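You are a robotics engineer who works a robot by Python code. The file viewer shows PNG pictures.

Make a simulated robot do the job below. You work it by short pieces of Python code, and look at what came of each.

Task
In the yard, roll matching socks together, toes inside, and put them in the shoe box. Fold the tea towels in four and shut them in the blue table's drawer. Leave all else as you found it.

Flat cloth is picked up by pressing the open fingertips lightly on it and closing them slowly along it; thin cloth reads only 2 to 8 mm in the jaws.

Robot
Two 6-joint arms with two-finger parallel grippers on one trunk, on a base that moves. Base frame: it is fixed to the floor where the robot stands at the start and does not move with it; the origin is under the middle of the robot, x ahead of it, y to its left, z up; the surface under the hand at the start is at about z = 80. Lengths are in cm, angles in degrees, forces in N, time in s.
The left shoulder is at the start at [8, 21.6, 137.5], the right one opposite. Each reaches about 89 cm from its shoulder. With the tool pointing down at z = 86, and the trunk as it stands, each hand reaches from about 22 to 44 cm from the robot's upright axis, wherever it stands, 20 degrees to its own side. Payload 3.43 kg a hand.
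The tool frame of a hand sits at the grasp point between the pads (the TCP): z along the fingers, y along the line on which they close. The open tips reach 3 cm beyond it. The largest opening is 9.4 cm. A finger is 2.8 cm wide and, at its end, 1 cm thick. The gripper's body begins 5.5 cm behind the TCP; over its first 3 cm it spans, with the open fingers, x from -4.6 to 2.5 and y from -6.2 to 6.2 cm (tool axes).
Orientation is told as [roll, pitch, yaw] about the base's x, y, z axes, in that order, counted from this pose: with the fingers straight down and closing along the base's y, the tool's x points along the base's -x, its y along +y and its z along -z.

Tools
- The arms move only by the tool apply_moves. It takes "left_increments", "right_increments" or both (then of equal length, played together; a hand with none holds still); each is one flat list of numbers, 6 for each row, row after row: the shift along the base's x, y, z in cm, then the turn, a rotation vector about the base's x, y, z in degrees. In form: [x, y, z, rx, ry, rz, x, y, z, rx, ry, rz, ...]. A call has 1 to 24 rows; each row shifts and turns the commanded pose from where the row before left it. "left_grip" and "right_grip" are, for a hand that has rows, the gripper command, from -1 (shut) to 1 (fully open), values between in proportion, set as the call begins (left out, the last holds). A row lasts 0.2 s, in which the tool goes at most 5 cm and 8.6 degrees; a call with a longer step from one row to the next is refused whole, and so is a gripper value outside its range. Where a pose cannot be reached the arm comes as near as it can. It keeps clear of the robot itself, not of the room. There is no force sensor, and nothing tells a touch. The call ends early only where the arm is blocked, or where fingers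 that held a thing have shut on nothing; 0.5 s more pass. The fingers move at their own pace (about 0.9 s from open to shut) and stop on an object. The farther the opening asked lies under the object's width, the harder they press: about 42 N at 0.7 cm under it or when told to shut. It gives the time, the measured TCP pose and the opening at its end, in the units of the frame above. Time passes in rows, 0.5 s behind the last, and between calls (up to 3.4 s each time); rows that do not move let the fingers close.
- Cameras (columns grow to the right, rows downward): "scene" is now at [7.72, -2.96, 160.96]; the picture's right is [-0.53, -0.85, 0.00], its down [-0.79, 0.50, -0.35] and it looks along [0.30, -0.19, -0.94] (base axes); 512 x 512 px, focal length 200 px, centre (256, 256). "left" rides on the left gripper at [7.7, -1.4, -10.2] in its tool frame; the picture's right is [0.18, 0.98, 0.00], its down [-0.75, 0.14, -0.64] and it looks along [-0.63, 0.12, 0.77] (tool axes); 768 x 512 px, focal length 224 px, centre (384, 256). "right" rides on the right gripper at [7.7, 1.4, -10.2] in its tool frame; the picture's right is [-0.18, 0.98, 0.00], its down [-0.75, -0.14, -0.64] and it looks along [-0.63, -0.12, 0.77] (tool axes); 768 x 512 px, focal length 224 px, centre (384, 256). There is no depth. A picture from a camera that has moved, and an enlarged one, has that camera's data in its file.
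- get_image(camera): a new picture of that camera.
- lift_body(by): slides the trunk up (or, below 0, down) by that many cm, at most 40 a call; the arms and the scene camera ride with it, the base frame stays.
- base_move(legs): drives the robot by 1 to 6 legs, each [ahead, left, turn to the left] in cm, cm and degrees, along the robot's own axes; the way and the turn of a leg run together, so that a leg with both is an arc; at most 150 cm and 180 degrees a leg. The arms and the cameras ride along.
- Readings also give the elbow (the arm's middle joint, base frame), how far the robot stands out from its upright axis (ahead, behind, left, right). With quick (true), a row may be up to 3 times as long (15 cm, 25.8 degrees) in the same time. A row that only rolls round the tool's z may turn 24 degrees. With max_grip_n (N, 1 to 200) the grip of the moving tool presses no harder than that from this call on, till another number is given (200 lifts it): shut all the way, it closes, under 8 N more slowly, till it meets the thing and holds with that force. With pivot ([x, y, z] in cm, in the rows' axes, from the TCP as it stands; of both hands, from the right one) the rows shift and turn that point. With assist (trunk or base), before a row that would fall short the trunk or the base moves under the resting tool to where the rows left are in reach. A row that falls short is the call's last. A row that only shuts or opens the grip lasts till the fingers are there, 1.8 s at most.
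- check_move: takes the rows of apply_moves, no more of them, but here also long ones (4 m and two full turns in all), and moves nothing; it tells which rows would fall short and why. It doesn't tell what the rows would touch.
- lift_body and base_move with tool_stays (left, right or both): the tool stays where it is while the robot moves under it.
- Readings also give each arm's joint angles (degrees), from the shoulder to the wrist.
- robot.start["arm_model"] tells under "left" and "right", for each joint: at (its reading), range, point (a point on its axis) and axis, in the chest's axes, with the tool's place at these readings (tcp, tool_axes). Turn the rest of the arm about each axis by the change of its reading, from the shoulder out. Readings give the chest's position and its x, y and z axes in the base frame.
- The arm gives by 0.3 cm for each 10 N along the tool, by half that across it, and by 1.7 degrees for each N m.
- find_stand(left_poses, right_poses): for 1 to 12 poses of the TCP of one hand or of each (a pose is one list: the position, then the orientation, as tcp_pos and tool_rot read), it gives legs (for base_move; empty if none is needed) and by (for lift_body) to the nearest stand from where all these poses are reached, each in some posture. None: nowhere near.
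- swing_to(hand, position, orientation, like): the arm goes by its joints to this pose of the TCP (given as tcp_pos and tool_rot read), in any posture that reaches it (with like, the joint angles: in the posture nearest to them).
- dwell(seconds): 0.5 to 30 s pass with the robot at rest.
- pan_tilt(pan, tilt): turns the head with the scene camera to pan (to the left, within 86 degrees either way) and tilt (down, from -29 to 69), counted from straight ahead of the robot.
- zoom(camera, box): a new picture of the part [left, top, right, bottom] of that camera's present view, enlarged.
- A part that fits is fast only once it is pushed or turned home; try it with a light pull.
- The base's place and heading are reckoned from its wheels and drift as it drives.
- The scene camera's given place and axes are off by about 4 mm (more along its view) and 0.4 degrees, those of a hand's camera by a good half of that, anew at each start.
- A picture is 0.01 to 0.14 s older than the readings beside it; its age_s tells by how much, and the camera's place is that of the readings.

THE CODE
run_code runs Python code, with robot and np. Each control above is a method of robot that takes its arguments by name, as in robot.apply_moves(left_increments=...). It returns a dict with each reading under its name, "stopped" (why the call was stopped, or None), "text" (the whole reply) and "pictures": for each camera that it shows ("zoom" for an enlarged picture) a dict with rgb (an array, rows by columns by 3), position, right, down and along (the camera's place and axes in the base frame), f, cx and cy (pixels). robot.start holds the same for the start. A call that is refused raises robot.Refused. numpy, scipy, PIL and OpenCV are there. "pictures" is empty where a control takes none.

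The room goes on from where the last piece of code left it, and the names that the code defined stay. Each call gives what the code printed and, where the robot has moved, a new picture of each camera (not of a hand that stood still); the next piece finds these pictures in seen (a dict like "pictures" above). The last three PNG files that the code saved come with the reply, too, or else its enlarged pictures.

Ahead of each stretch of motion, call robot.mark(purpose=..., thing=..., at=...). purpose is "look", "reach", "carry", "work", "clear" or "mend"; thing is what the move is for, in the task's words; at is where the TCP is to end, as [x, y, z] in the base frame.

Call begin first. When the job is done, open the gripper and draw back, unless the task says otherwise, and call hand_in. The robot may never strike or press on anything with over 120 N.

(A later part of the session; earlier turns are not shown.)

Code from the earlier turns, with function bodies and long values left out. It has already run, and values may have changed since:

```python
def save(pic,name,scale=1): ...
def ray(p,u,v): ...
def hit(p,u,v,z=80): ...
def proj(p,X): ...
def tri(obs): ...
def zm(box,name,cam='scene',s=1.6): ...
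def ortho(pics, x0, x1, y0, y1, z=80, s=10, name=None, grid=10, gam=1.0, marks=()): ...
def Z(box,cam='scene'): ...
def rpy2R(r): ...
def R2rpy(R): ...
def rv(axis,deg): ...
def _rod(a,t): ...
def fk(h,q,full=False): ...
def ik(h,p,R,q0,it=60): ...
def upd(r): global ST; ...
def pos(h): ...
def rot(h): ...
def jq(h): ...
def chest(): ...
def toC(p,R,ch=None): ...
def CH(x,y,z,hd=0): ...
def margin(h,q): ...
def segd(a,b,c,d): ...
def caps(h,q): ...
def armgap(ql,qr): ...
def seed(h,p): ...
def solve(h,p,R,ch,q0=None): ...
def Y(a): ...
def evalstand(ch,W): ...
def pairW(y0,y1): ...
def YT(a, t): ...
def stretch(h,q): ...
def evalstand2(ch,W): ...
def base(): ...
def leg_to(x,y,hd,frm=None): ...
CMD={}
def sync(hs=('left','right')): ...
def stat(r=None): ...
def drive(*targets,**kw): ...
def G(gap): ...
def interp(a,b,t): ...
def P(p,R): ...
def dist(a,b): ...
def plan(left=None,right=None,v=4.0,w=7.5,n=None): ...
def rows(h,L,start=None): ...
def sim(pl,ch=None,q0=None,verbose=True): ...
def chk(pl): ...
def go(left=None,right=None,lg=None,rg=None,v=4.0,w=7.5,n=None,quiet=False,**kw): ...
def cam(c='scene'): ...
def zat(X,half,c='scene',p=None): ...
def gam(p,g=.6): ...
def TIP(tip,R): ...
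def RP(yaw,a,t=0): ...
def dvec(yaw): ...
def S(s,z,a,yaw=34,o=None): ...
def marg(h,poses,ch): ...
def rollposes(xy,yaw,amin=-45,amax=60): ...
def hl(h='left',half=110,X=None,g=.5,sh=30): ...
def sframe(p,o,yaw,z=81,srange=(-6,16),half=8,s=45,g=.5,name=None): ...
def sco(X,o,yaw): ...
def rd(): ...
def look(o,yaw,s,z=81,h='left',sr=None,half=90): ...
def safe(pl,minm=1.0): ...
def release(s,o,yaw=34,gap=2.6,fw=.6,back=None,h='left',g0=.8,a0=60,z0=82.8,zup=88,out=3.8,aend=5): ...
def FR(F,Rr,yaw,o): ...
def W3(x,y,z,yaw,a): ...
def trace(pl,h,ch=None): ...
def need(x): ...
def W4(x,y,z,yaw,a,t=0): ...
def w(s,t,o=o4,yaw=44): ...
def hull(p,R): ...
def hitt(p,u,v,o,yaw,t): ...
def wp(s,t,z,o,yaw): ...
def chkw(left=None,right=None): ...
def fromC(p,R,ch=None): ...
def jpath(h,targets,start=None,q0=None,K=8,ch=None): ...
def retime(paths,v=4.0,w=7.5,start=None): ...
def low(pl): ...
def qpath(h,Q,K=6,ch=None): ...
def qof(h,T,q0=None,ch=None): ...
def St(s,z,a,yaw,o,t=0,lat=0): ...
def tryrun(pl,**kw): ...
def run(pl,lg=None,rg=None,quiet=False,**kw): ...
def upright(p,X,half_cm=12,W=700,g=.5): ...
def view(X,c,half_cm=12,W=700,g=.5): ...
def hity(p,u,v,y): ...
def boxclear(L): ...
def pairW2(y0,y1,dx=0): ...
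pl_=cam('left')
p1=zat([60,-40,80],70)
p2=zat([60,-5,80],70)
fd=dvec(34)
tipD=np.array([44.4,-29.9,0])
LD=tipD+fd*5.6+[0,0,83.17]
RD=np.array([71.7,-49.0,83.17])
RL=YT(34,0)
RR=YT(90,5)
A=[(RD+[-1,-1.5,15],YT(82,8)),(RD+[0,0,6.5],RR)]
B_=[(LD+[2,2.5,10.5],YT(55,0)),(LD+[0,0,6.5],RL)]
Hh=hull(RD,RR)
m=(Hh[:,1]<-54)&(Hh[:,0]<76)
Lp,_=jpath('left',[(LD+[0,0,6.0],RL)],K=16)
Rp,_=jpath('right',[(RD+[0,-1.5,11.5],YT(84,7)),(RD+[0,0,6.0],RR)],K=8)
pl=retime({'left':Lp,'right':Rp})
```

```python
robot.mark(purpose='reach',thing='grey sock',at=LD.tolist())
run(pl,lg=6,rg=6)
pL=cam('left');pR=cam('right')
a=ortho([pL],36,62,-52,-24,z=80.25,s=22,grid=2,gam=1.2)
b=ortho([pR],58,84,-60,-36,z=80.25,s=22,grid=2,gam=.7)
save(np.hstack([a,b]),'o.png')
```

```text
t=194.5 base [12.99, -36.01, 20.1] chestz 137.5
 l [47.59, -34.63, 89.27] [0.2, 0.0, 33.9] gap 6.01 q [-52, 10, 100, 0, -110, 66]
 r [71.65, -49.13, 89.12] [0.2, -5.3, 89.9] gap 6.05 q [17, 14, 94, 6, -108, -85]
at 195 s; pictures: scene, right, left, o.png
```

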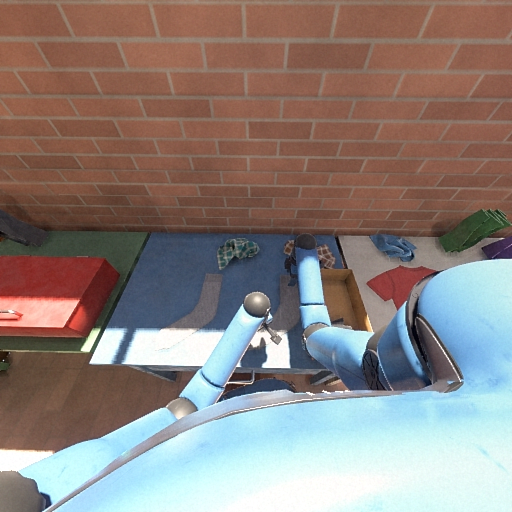

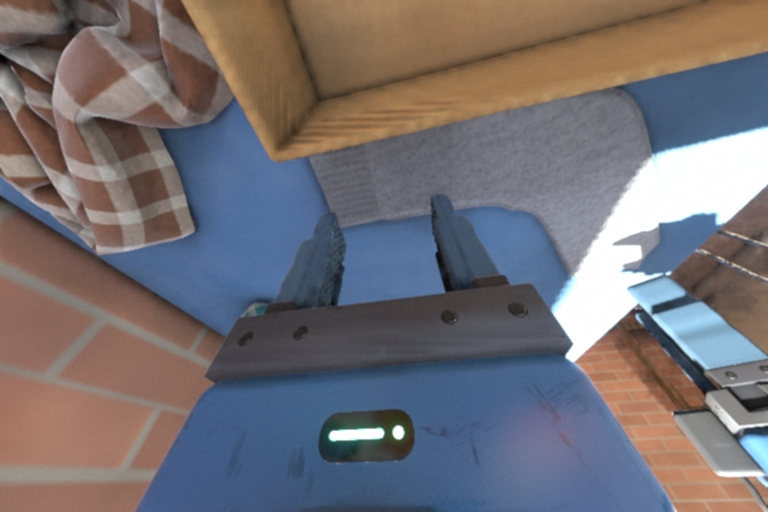

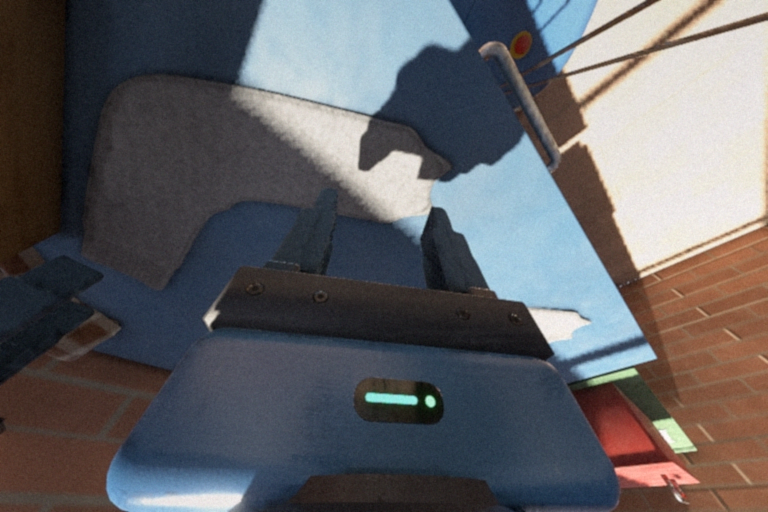

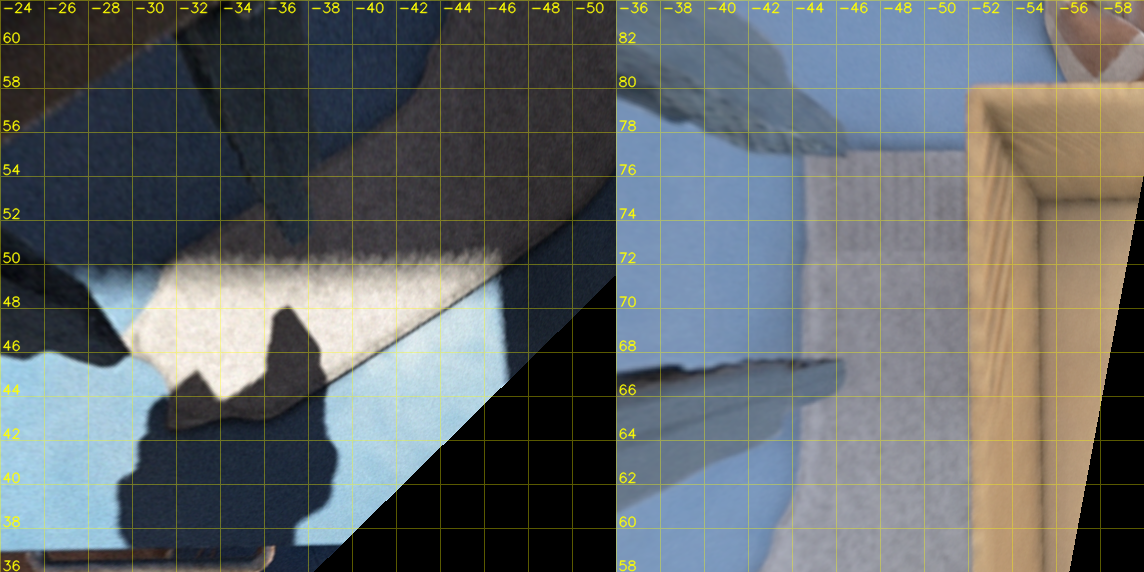

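```python
HANDLE_PICS=[pL]
pB=zat([60,-3,80],50);ortho([pB],36,82,-24,14,z=80.25,s=20,grid=2,name='o.png',gam=.8)
LD=np.array([47.6,-35.0,83.17]);RD=np.array([71.7,-49.0,83.2])
go(left=[(LD+[0,0,1.2],RL),(LD,RL)],right=[(RD+[0,0,1.2],RR),(RD,RR)],n=[2,2],quiet=True)
for k,g in enumerate((4,2,0)):
    go(left=[(LD+fd*.9*(k+1),RL)],right=[(RD+[-.9*(k+1),0,0],RR)],lg=g,rg=g,n=[2 if g else 3],quiet=g>0)
```

```text
t=199.1 base [12.99, -36.01, 20.1] chestz 137.5
 l [49.06, -37.23, 83.31] [-0.1, -0.2, 33.9] gap 0.48 q [-54, 12, 86, 0, -98, 68]
 r [69.08, -49.11, 83.33] [-0.1, -5.3, 90.0] gap 0.42 q [17, 9, 90, 5, -99, -86]
at 199 s; pictures: scene, right, left, o.png
```

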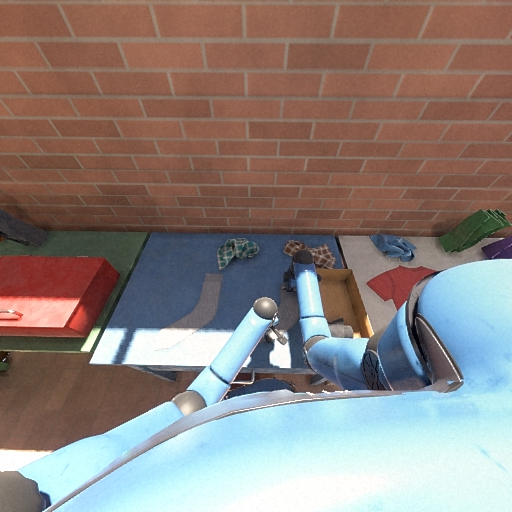

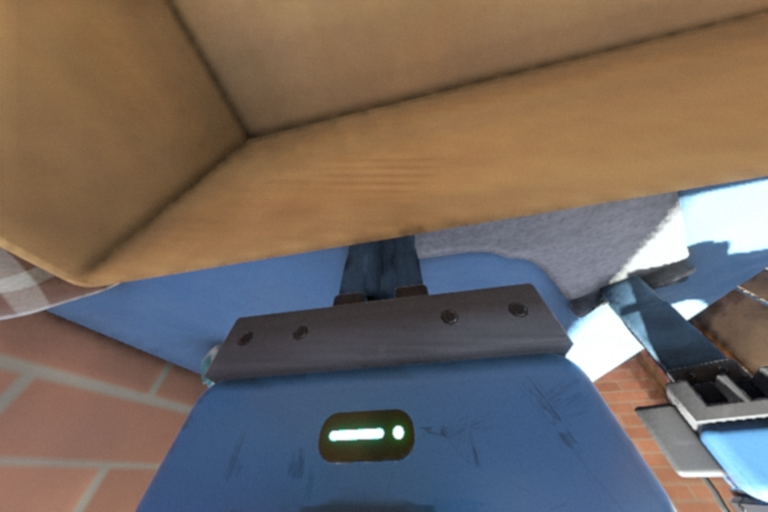

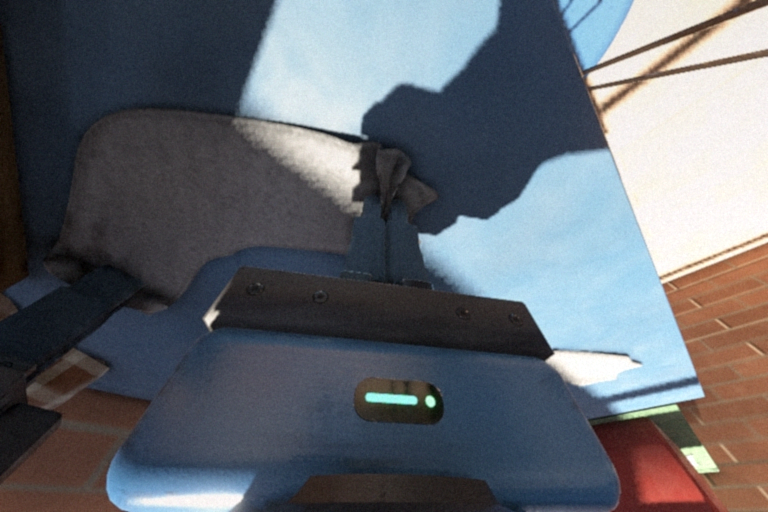

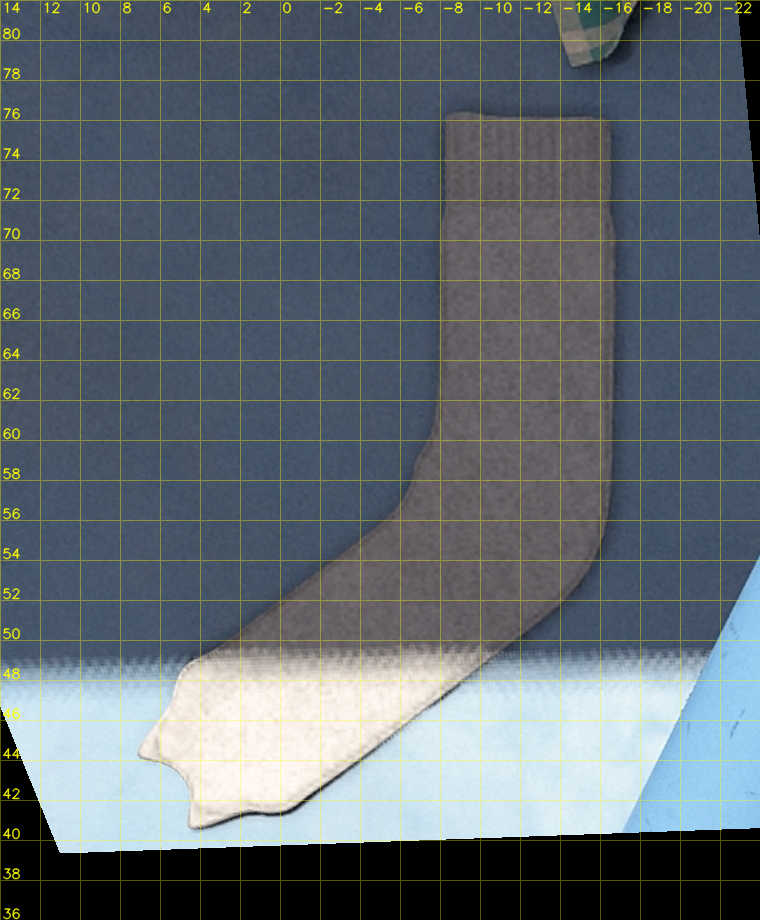

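```python
L1=CMD['left'][0].copy();R1=CMD['right'][0].copy()
LB=L1+[-1.3,35.2,.35];RB=R1+[-.65,35.8,.35]
hd_=np.array([-.44,-.9,0]);Y=[0,1,0]
RLl=rv(Y,-12)@RL;RRl=rv(Y,-6)@YT(90,10)
Lw=[(L1+[1,2,7],rv(Y,-6)@RL),(L1+[2,8,12],RLl),(LB+hd_*9+[2,0,11.5],RLl),(LB+hd_*5.5+[.5,0,8],rv(Y,-7)@RL),(LB+hd_*2+[0,0,3.5],RL)]
Rw=[(R1+[1,2,7],rv(Y,-3)@YT(90,8)),(R1+[2,8,12],RRl),(RB+hd_*9+[2,0,11.5],RRl),(RB+hd_*5.5+[.5,0,8],rv(Y,-3)@YT(90,8)),(RB+hd_*2+[0,0,3.5],RR)]
pl=plan(Lw,Rw,v=[3.5,3.5,4.5,3,2.5]);sim(pl);chk(pl)
```

```text
sim rows 16 {'left': 'err 0.0 margin 4 step 8 q [  -5    0  108    0 -108   19]', 'right': 'err 0.0 margin 5 step 7 q [-23  31  63   4 -91 -47]'} armgap 5.5
check: every row is in reach
at 199 s; pictures: scene
```

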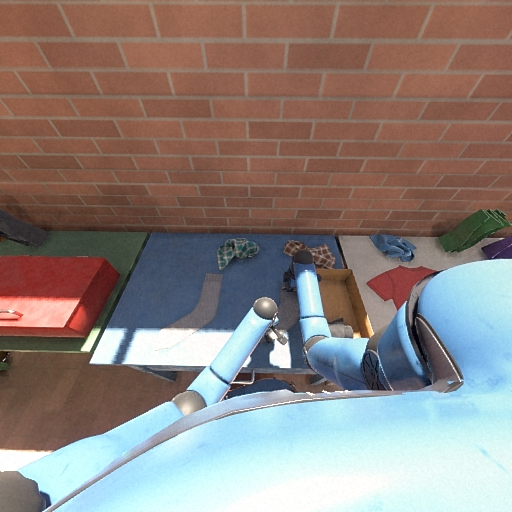

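```python
robot.mark(purpose='carry',thing='grey sock',at=LB.tolist())
go(Lw[:3],Rw[:3],v=[3.5,3.5,4.5])
Xm=(pos('left')+pos('right'))/2-[0,0,7]
a=view(Xm,'left',18,600,.6);b=view(Xm,'right',18,600,.6);c_=view(Xm,'scene',22,600,.6)
save(np.hstack([a['rgb'],b['rgb'],c_['rgb']]),'o.png')
```

```text
t=201.9 base [12.99, -36.01, 20.1] chestz 137.5
 l [45.85, -10.23, 95.11] [-6.6, -10.0, 34.4] gap 0.48 q [-14, -6, 129, 1, -111, 29]
 r [66.4, -21.47, 94.99] [-5.7, -10.0, 90.9] gap 0.4 q [-18, 20, 95, 4, -105, -51]
at 203 s; pictures: scene, right, left, o.png
```

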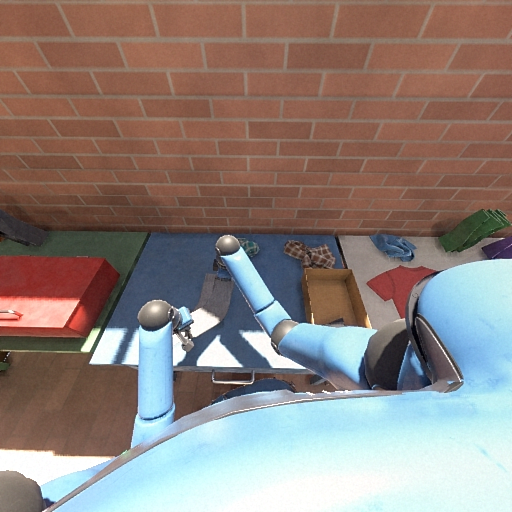

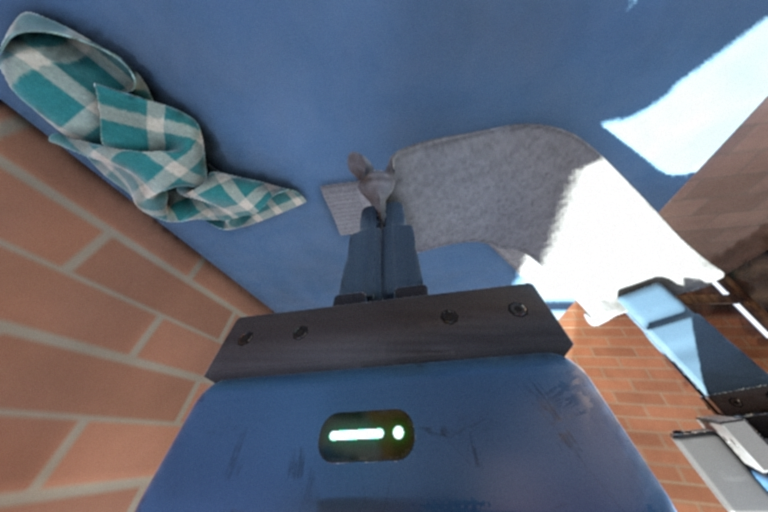

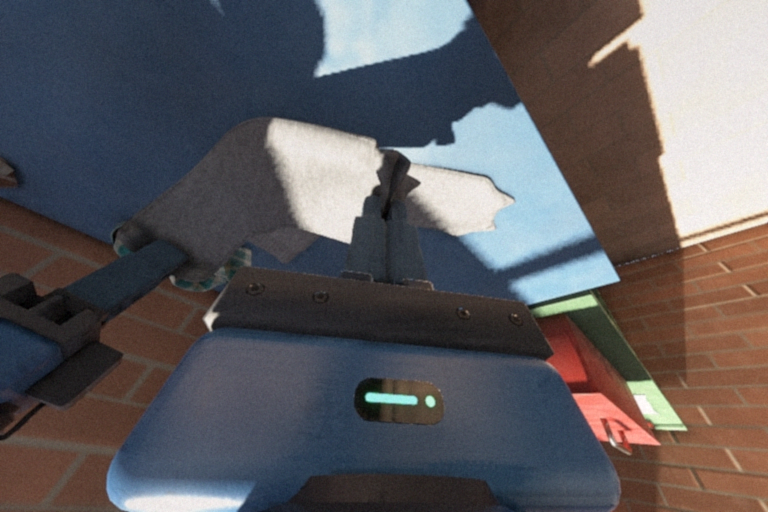

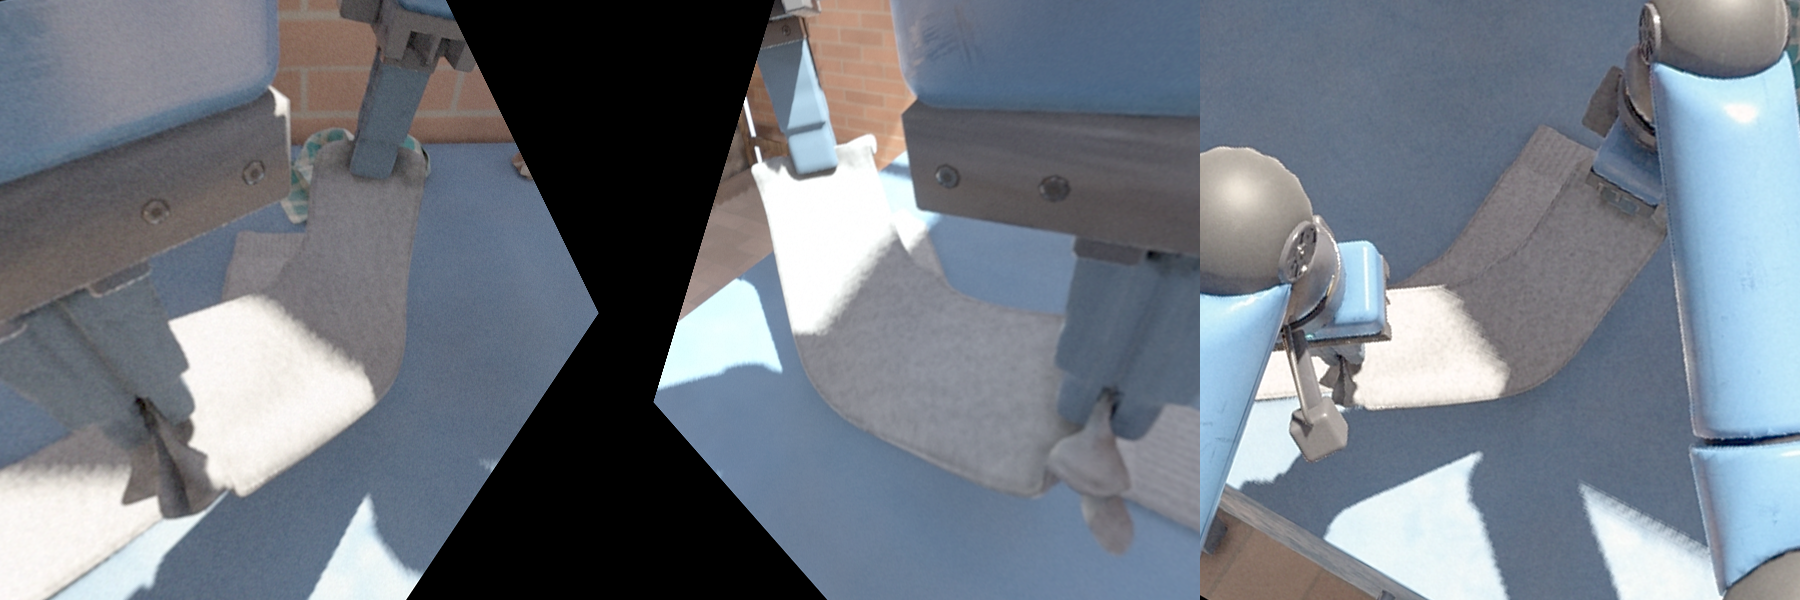

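```python
pL=cam('left');pR=cam('right')
HANDLE_PICS.append(pL)
zl=zat([43,3,80.25],50,'left');zr=zat([75,-13,80.25],50,'right')
a=ortho([zl],38,54,-6,10,z=80.25,s=36,grid=2,gam=1.6)
b=ortho([zr],66,82,-22,-6,z=80.25,s=36,grid=2,gam=.8)
save(np.hstack([a,b]),'o.png')
print(tri([(pL,262,118),(pR,540,124)]) if True else '')
```

```text
(array([ 53.89225977, -21.25769066,  81.89800246]), [0.22, 0.22])
at 203 s; pictures: o.png
```

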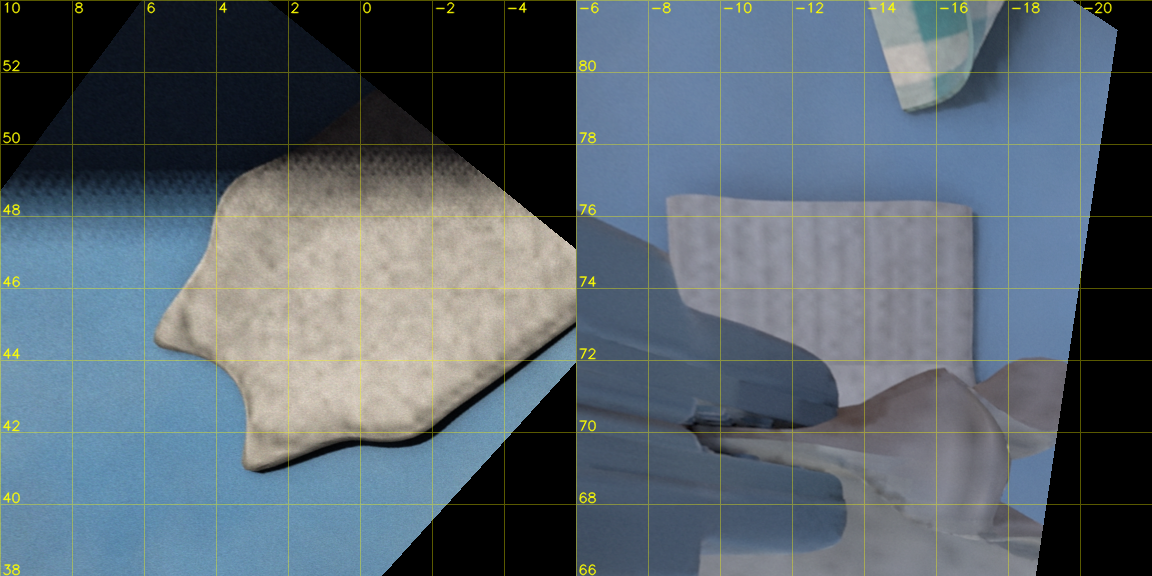

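```python
LB=L1+[-1.7,34.85,.35];RB=R1+[-.7,35.95,.35]
Lw=[(LB+[-1.9,-2.6,11.2],rv(Y,-11)@RL),(LB+[-1.0,-1.2,6],rv(Y,-5)@RL),(LB+[0,0,1.2],RL),(LB,RL)]
Rw=[(RB+[-1.9,-2.6,11.2],rv(Y,-5)@YT(90,9)),(RB+[-1.0,-1.2,6],rv(Y,-2)@YT(90,7)),(RB+[0,0,1.2],RR),(RB,RR)]
pl=safe(plan(Lw,Rw,v=[3.5,3,2.5,1.5]))
run(pl)
pS=zat([58,-5,80],45);ortho([pS],36,82,-24,14,z=80.4,s=20,grid=2,name='o.png',gam=.8)
```

```text
t=204.8 base [12.99, -36.02, 20.1] chestz 137.5
 l [47.4, -2.36, 83.63] [-0.1, -0.3, 34.0] gap 0.48 q [-3, 0, 101, 0, -101, 17]
 r [68.3, -13.08, 83.66] [-0.2, -5.1, 90.0] gap 0.4 q [-24, 37, 48, 4, -81, -47]
at 205 s; pictures: scene, right, left, o.png
```

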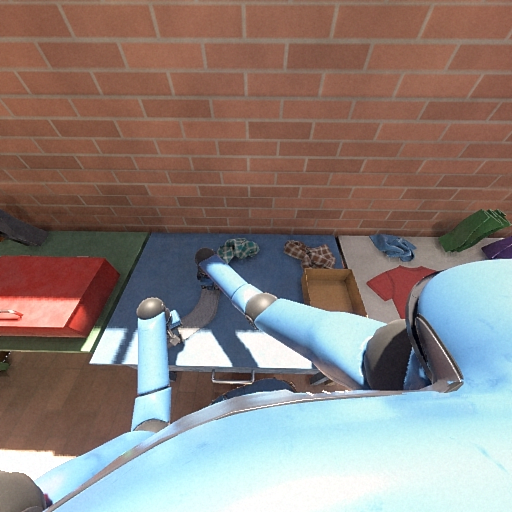

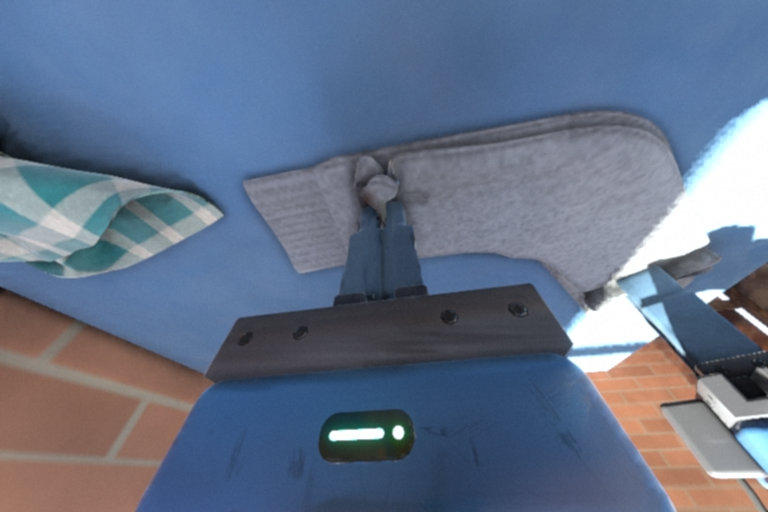

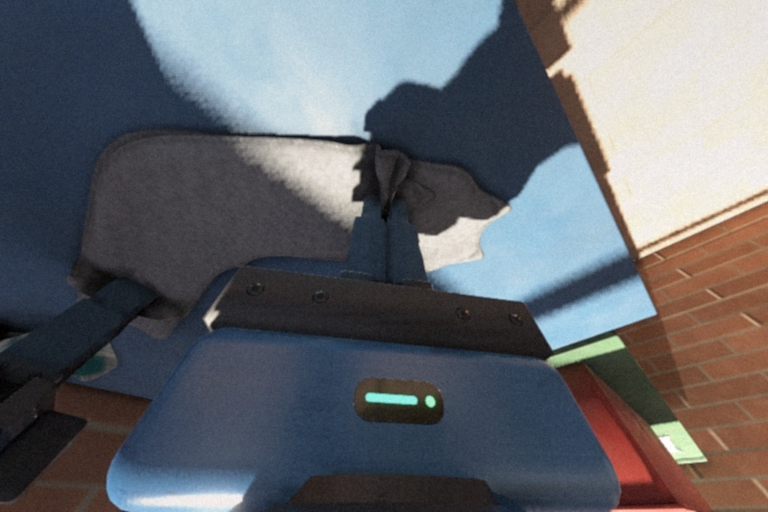

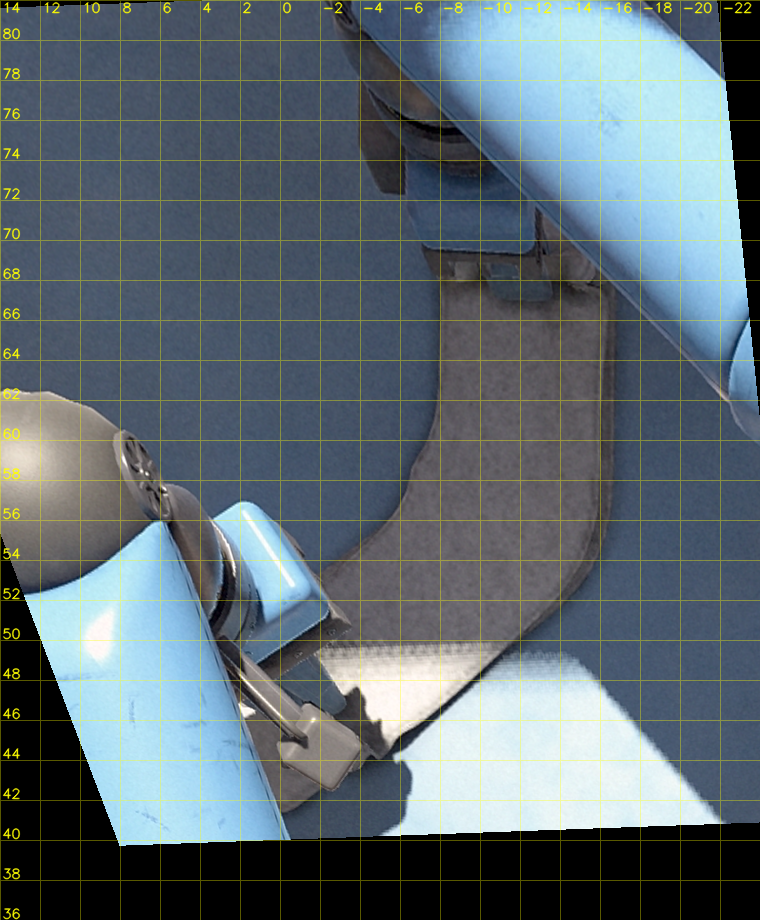

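```python
robot.mark(purpose='clear',thing='grey sock',at=(LB-fd*2.7+[0,0,4]).tolist())
for k,g in enumerate((2,4,6)):
    go(left=[(LB-fd*.9*(k+1),RL)],right=[(RB+[.9*(k+1),0,0],RR)],lg=g,rg=g,n=[1],quiet=True)
Lu=CMD['left'][0];Ru=CMD['right'][0]
pl=plan(left=[(Lu-fd*.8+[0,0,2],RL),(Lu-fd*1.6+[0,0,4.5],RL)],right=[(Ru+[0.3,0,3],RR),(Ru+[-3,-8,9],YT(85,10))],v=4.5)
safe(pl);run(pl)
pS=zat([58,-5,80],45);ortho([pS],36,82,-24,14,z=80.4,s=20,grid=2,name='o.png',gam=.8)
```

```text
t=208.6 base [12.99, -36.01, 20.1] chestz 137.5
 l [45.05, 1.18, 88.09] [0.0, 0.0, 34.0] gap 5.96 q [4, 0, 110, 0, -110, 10]
 r [68.0, -21.12, 92.47] [0.3, -10.2, 85.1] gap 5.98 q [-16, 24, 86, 8, -102, -47]
at 209 s; pictures: scene, right, left, o.png
```

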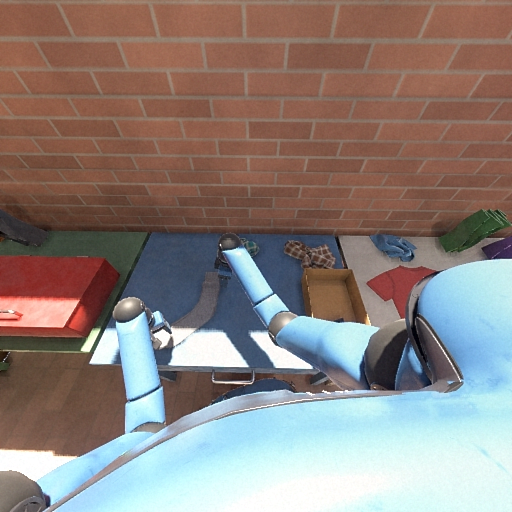

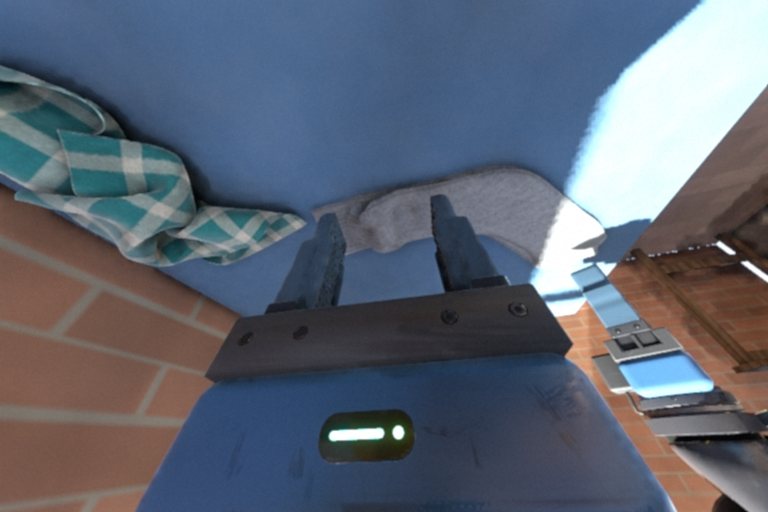

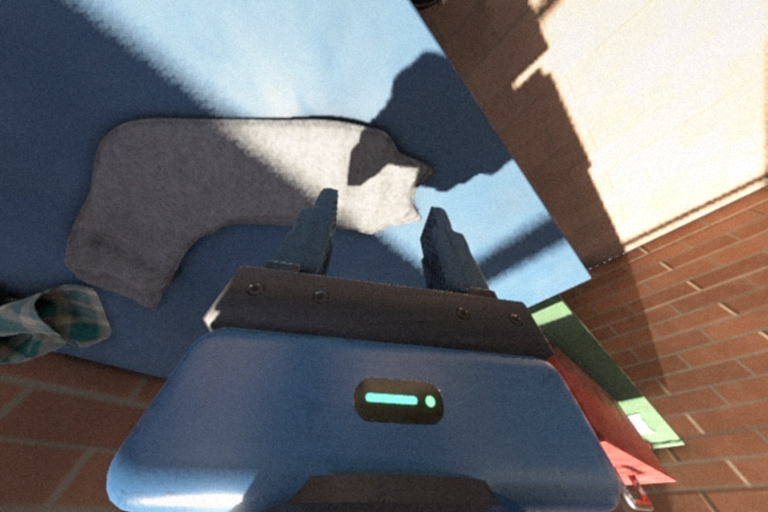

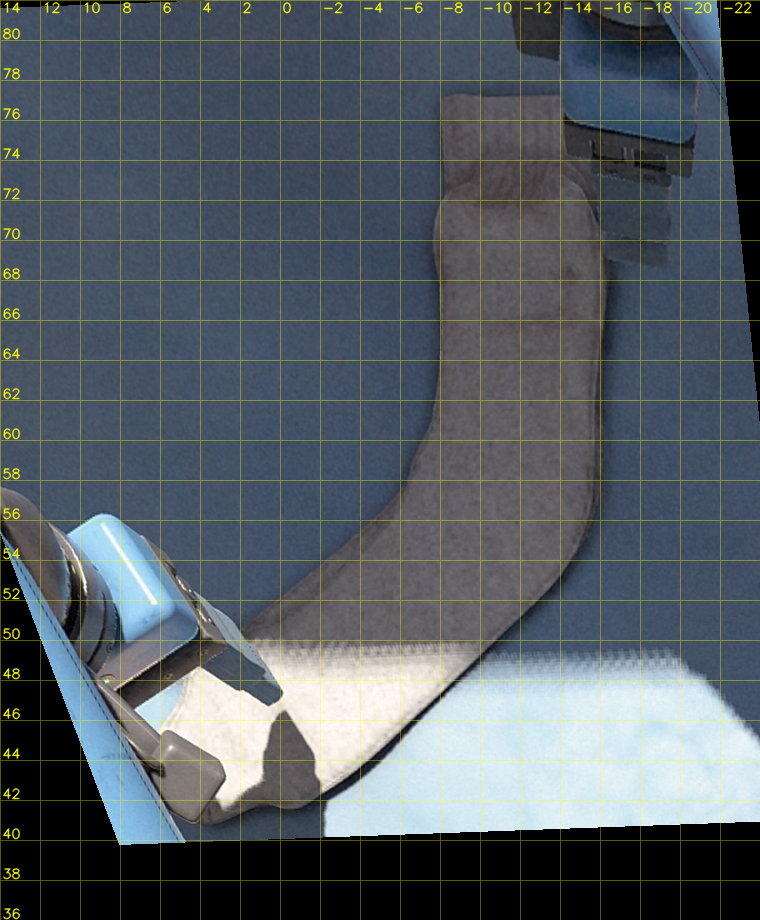

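```python
a=view([72,-12.8,81],'right',8,600,.6);b=view([72,-12.8,81],'left',8,600,.5);c_=view([72,-12.5,81],'scene',8,600,.5)
d_=view([44.5,2,80.5],'left',8,600,1.2);e_=view([44.5,2,80.5],'right',8,600,1.5)
f_=ortho([zat([44,2,80.4],70,'left')],38,53,-5,10,z=80.45,s=40,grid=2,gam=1.4)
save(np.vstack([np.hstack([a['rgb'],b['rgb'],c_['rgb']]),np.hstack([d_['rgb'],e_['rgb'],f_])]),'o.png')
```

```text
at 209 s; pictures: o.png
```

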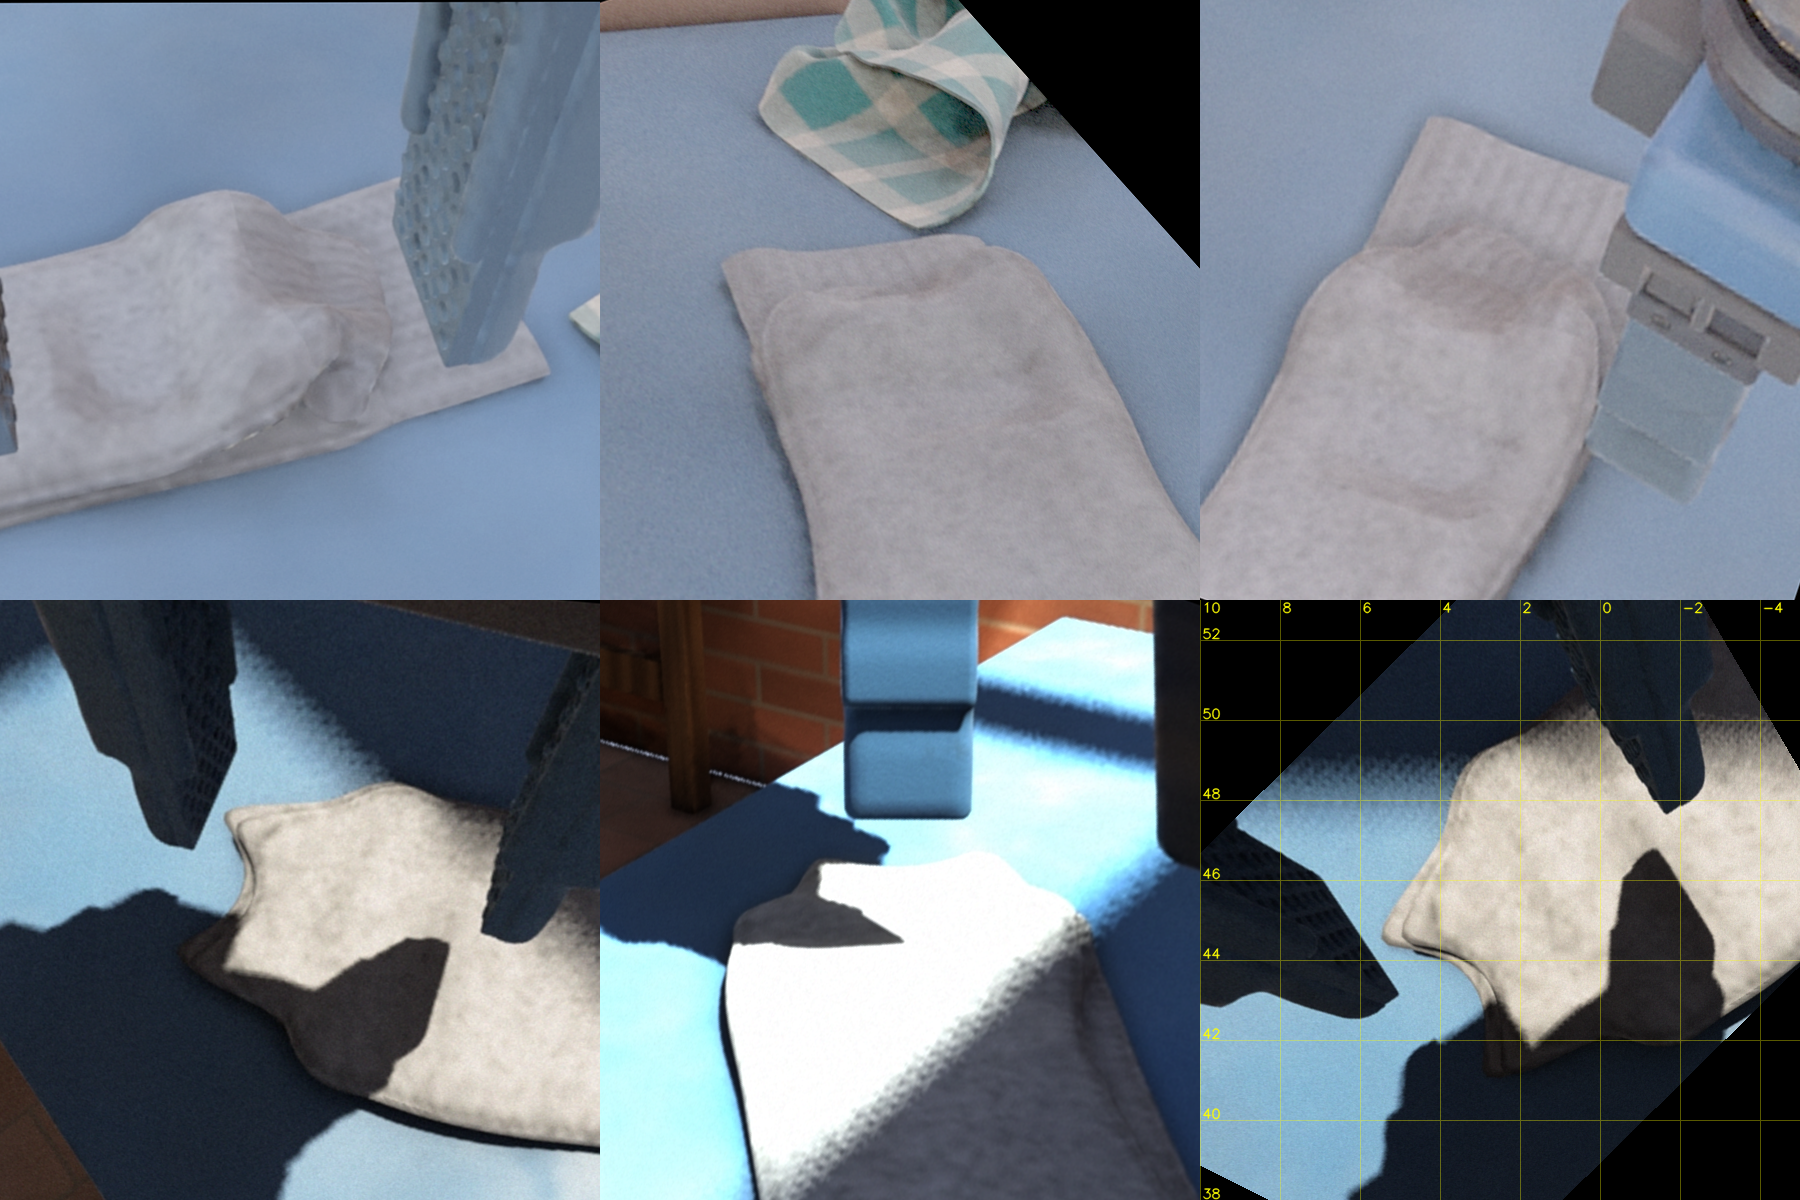

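```python
og=np.array([42.8,4.15,0]);yg=35.5
robot.mark(purpose='work',thing='grey socks',at=S(10.9,82,60,yg,og)[0].tolist())
pl=plan(left=[S(2.6,81.2,-4,yg,og),S(2.6,80.17,-4,yg,og)],n=[1,2],v=4.2);safe(pl);run(pl,lg=4.6,quiet=True)
go(left=[S(3.4,80.14,-4,yg,og)],lg=3,n=[2],quiet=True)
go(left=[S(4.1,80.1,-4,yg,og)],lg=1.6,n=[2],quiet=True)
go(left=[S(4.6,80.1,-4,yg,og)],lg=0,n=[3])
a=view(wp(4.5,0,81,og,yg),'left',6,600,1.0);b=view(wp(4.5,0,81,og,yg),'right',6,600,1.2);c_=view(wp(4.5,0,81,og,yg),'scene',6,600,1.2)
save(np.hstack([a['rgb'],b['rgb'],c_['rgb']]),'o.png')
```

```text
t=212.4 base [12.99, -36.01, 20.1] chestz 137.5
 l [45.36, 0.63, 83.4] [-4.0, -0.1, 35.6] gap 0.62 q [5, -1, 103, 4, -100, 11]
 r [67.92, -21.15, 92.51] [0.2, -10.1, 85.1] gap 5.98 q [-16, 24, 86, 8, -102, -47]
at 212 s; pictures: scene, left, o.png
```

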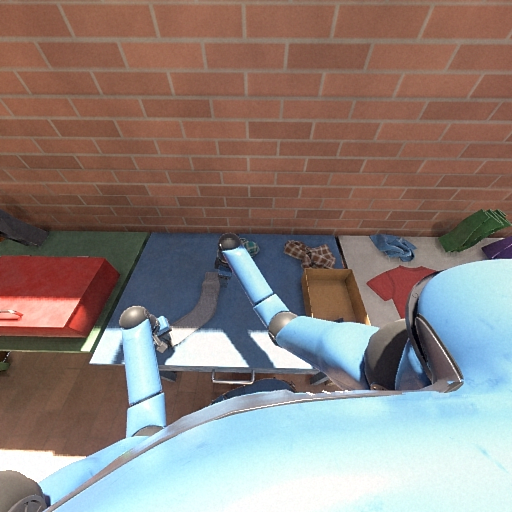

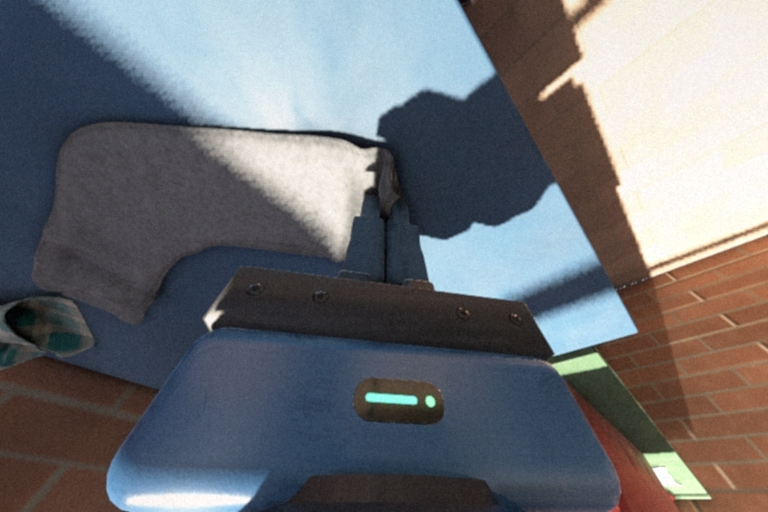

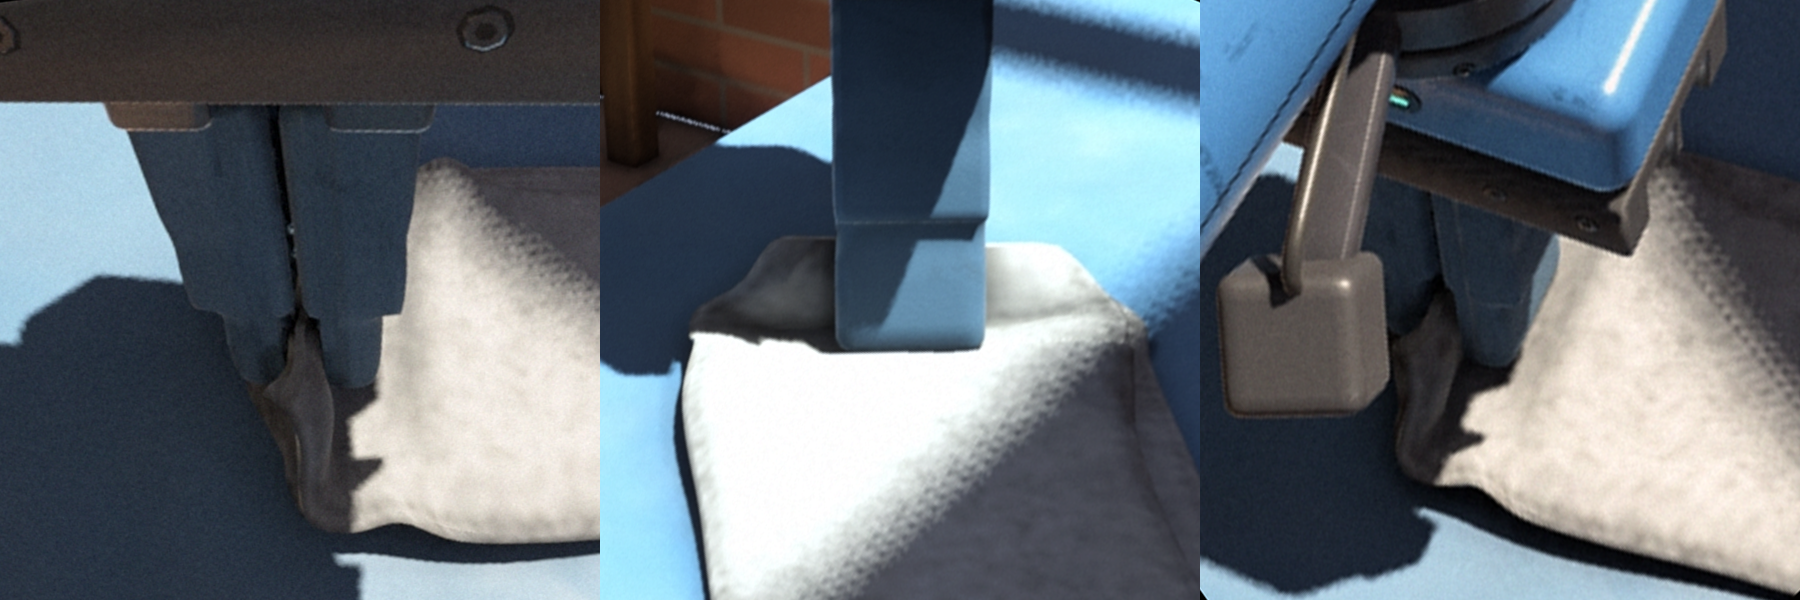

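```python
def evalp(h,poses,ch):
    q=None;out=[]
    for T in poses:
        q,e=solve(h,*T,ch,q if q is not None else jq(h))
        out.append((round(e,1),int(q[0]),int(q[2]),int(q[3]),int(q[4])))
    return out
F1=lambda a,t:[S(4.6,80.2,-4,yg,og),St(7.8,83.6,a*.6,yg,og,t*.6),St(10.9,82.1,a,yg,og,t)]
for st in[(13,-36,137.5,20),(13,-36,148,20),(14.5,-40,137.5,10),(14.5,-40,148,10),(14.5,-38,148,0),(14.5,-44,145,10)]:
    for a,t in((60,0),(55,0),(55,8)):
        print(st,a,t,evalp('left',F1(a,t),CH(*st)))
```

```text
(13, -36, 137.5, 20) 60 0 [(0.0, 5, 102, 3, -100), (0.5, -20, 86, -31, -115), (0.7, -29, 47, -42, -115)]
(13, -36, 137.5, 20) 55 0 [(0.0, 5, 102, 3, -100), (0.2, -19, 88, -29, -115), (0.8, -28, 55, -40, -115)]
(13, -36, 137.5, 20) 55 8 [(0.0, 5, 102, 3, -100), (0.0, -21, 91, -31, -112), (0.0, -31, 63, -45, -113)]
(13, -36, 148, 20) 60 0 [(0.0, 5, 81, 3, -81), (0.0, -20, 62, -28, -98), (4.0, -29, 2, -35, -91)]
(13, -36, 148, 20) 55 0 [(0.0, 5, 81, 3, -81), (0.0, -19, 66, -26, -97), (2.4, -28, 6, -34, -89)]
(13, -36, 148, 20) 55 8 [(0.0, 5, 81, 3, -81), (0.0, -21, 69, -29, -95), (1.2, -31, 9, -40, -87)]
(14.5, -40, 137.5, 10) 60 0 [(0.0, 26, 106, 4, -101), (0.0, -3, 96, -34, -114), (1.5, -15, 66, -47, -115)]
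(14.5, -40, 137.5, 10) 55 0 [(0.0, 26, 106, 4, -101), (0.0, -2, 98, -31, -113), (1.1, -14, 72, -45, -115)]
(14.5, -40, 137.5, 10) 55 8 [(0.0, 26, 106, 4, -101), (0.0, -3, 101, -33, -109), (0.0, -16, 78, -48, -113)]
(14.5, -40, 148, 10) 60 0 [(0.0, 26, 86, 4, -82), (0.0, -3, 74, -31, -97), (0.5, -15, 16, -40, -94)]
(14.5, -40, 148, 10) 55 0 [(0.0, 26, 86, 4, -82), (0.0, -2, 77, -28, -96), (0.0, -14, 35, -39, -97)]
(14.5, -40, 148, 10) 55 8 [(0.0, 26, 86, 4, -82), (0.0, -3, 80, -30, -93), (0.0, -16, 45, -44, -96)]
(14.5, -38, 148, 0) 60 0 [(0.0, 39, 91, 4, -82), (0.0, 5, 82, -30, -98), (0.0, -7, 38, -40, -102)]
(14.5, -38, 148, 0) 55 0 [(0.0, 39, 91, 4, -82), (0.0, 6, 84, -28, -97), (0.0, -5, 49, -38, -102)]
(14.5, -38, 148, 0) 55 8 [(0.0, 39, 91, 4, -82), (0.0, 5, 87, -30, -94), (0.0, -9, 56, -43, -100)]
(14.5, -44, 145, 10) 60 0 [(0.0, 31, 88, 3, -87), (0.0, 2, 80, -33, -99), (0.0, -9, 40, -46, -101)]
(14.5, -44, 145, 10) 55 0 [(0.0, 31, 88, 3, -87), (0.0, 3, 83, -30, -98), (0.0, -8, 50, -43, -101)]
(14.5, -44, 145, 10) 55 8 [(0.0, 31, 88, 3, -87), (0.0, 2, 86, -32, -94), (0.0, -11, 58, -47, -98)]
at 212 s; pictures: none, as the robot has not moved
```

```python
for zc in(139,140,141,142,143,144):
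    for a,t in((60,0),(57,0),(57,3),(60,4)):
        print(zc,a,t,evalp('left',F1(a,t),CH(13.01,-35.74,zc,20.1))[1:])
```

```text
139 60 0 [(0.0, -21, 83, -31, -113), (0.0, -30, 40, -41, -113)]
139 57 0 [(0.0, -20, 84, -29, -113), (0.0, -29, 47, -40, -113)]
139 57 3 [(0.0, -20, 86, -30, -112), (0.0, -30, 50, -42, -113)]
139 60 4 [(0.0, -21, 85, -32, -112), (0.0, -31, 45, -43, -112)]
140 60 0 [(0.0, -21, 81, -30, -112), (0.0, -30, 35, -40, -110)]
140 57 0 [(0.0, -20, 83, -29, -111), (0.0, -29, 43, -39, -111)]
140 57 3 [(0.0, -20, 84, -30, -110), (0.0, -30, 46, -41, -111)]
140 60 4 [(0.0, -21, 83, -31, -110), (0.0, -31, 41, -43, -110)]
141 60 0 [(0.0, -21, 79, -30, -110), (0.0, -30, 28, -39, -107)]
141 57 0 [(0.0, -20, 81, -29, -110), (0.0, -29, 38, -38, -109)]
141 57 3 [(0.0, -20, 82, -29, -109), (0.0, -30, 42, -40, -109)]
141 60 4 [(0.0, -21, 81, -31, -109), (0.0, -31, 36, -42, -108)]
142 60 0 [(0.0, -21, 77, -30, -109), (0.0, -30, 12, -37, -100)]
142 57 0 [(0.0, -20, 79, -28, -108), (0.0, -29, 32, -38, -106)]
142 57 3 [(0.0, -20, 80, -29, -107), (0.0, -30, 37, -40, -106)]
142 60 4 [(0.0, -21, 79, -31, -107), (0.0, -31, 29, -41, -105)]
143 60 0 [(0.0, -21, 75, -29, -107), (0.9, -30, 17, -37, -101)]
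143 57 0 [(0.0, -20, 76, -28, -107), (0.0, -29, 23, -37, -102)]
143 57 3 [(0.0, -20, 78, -29, -106), (0.0, -30, 31, -39, -103)]
143 60 4 [(0.0, -21, 76, -30, -106), (0.0, -31, 17, -40, -99)]
144 60 0 [(0.0, -21, 72, -29, -105), (1.4, -30, 22, -37, -103)]
144 57 0 [(0.0, -20, 74, -28, -105), (0.4, -29, 17, -36, -98)]
144 57 3 [(0.0, -20, 76, -29, -104), (0.0, -30, 21, -38, -99)]
144 60 4 [(0.0, -21, 74, -30, -104), (0.8, -31, 17, -40, -99)]
at 212 s; pictures: none, as the robot has not moved
```

```python
upd(robot.lift_body(by=2));sync();stat()
Lw=[S(6.0,83.2,16,yg,og),S(8.0,83.7,35,yg,og),S(9.9,83.1,51,yg,og),S(10.9,82.1,58,yg,og)]
Rend=(np.array([62,-47,101.]),YT(62,22))
Rp,_=jpath('right',[Rend],K=4)
# the right hand leads, so that the left wrist finds the place free
Rw=[Rp[1],Rp[2],Rp[3],Rp[3]]
pl=plan(Lw,Rw,v=4.6);sim(pl);chk(pl);print(low(pl))
```

```text
t=213.4 base [12.99, -36.02, 20.1] chestz 139.5
 l [45.35, 0.56, 85.1] [-4.1, 0.1, 35.6] gap 0.57 q [5, -2, 102, 4, -100, 11]
 r [67.99, -21.13, 94.47] [0.3, -10.1, 85.1] gap 5.98 q [-16, 24, 86, 8, -102, -47]
unreached right [ 62. -47. 101.] err 0.5 [  21.   -1.  129.   22. -115.  -51.]
sim rows 11 {'left': 'err 0.0 margin 0 step 18 q [ -30   27   43  -41 -113   44]', 'right': 'err 0.5 margin 0 step 7 q [  21   -1  129   22 -115  -51]'} armgap 18.8
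check: every row is in reach
{'left': (np.float64(81.3), np.float64(82.1)), 'right': (np.float64(100.0), np.float64(92.2))}
at 213 s; pictures: scene, right, left
```

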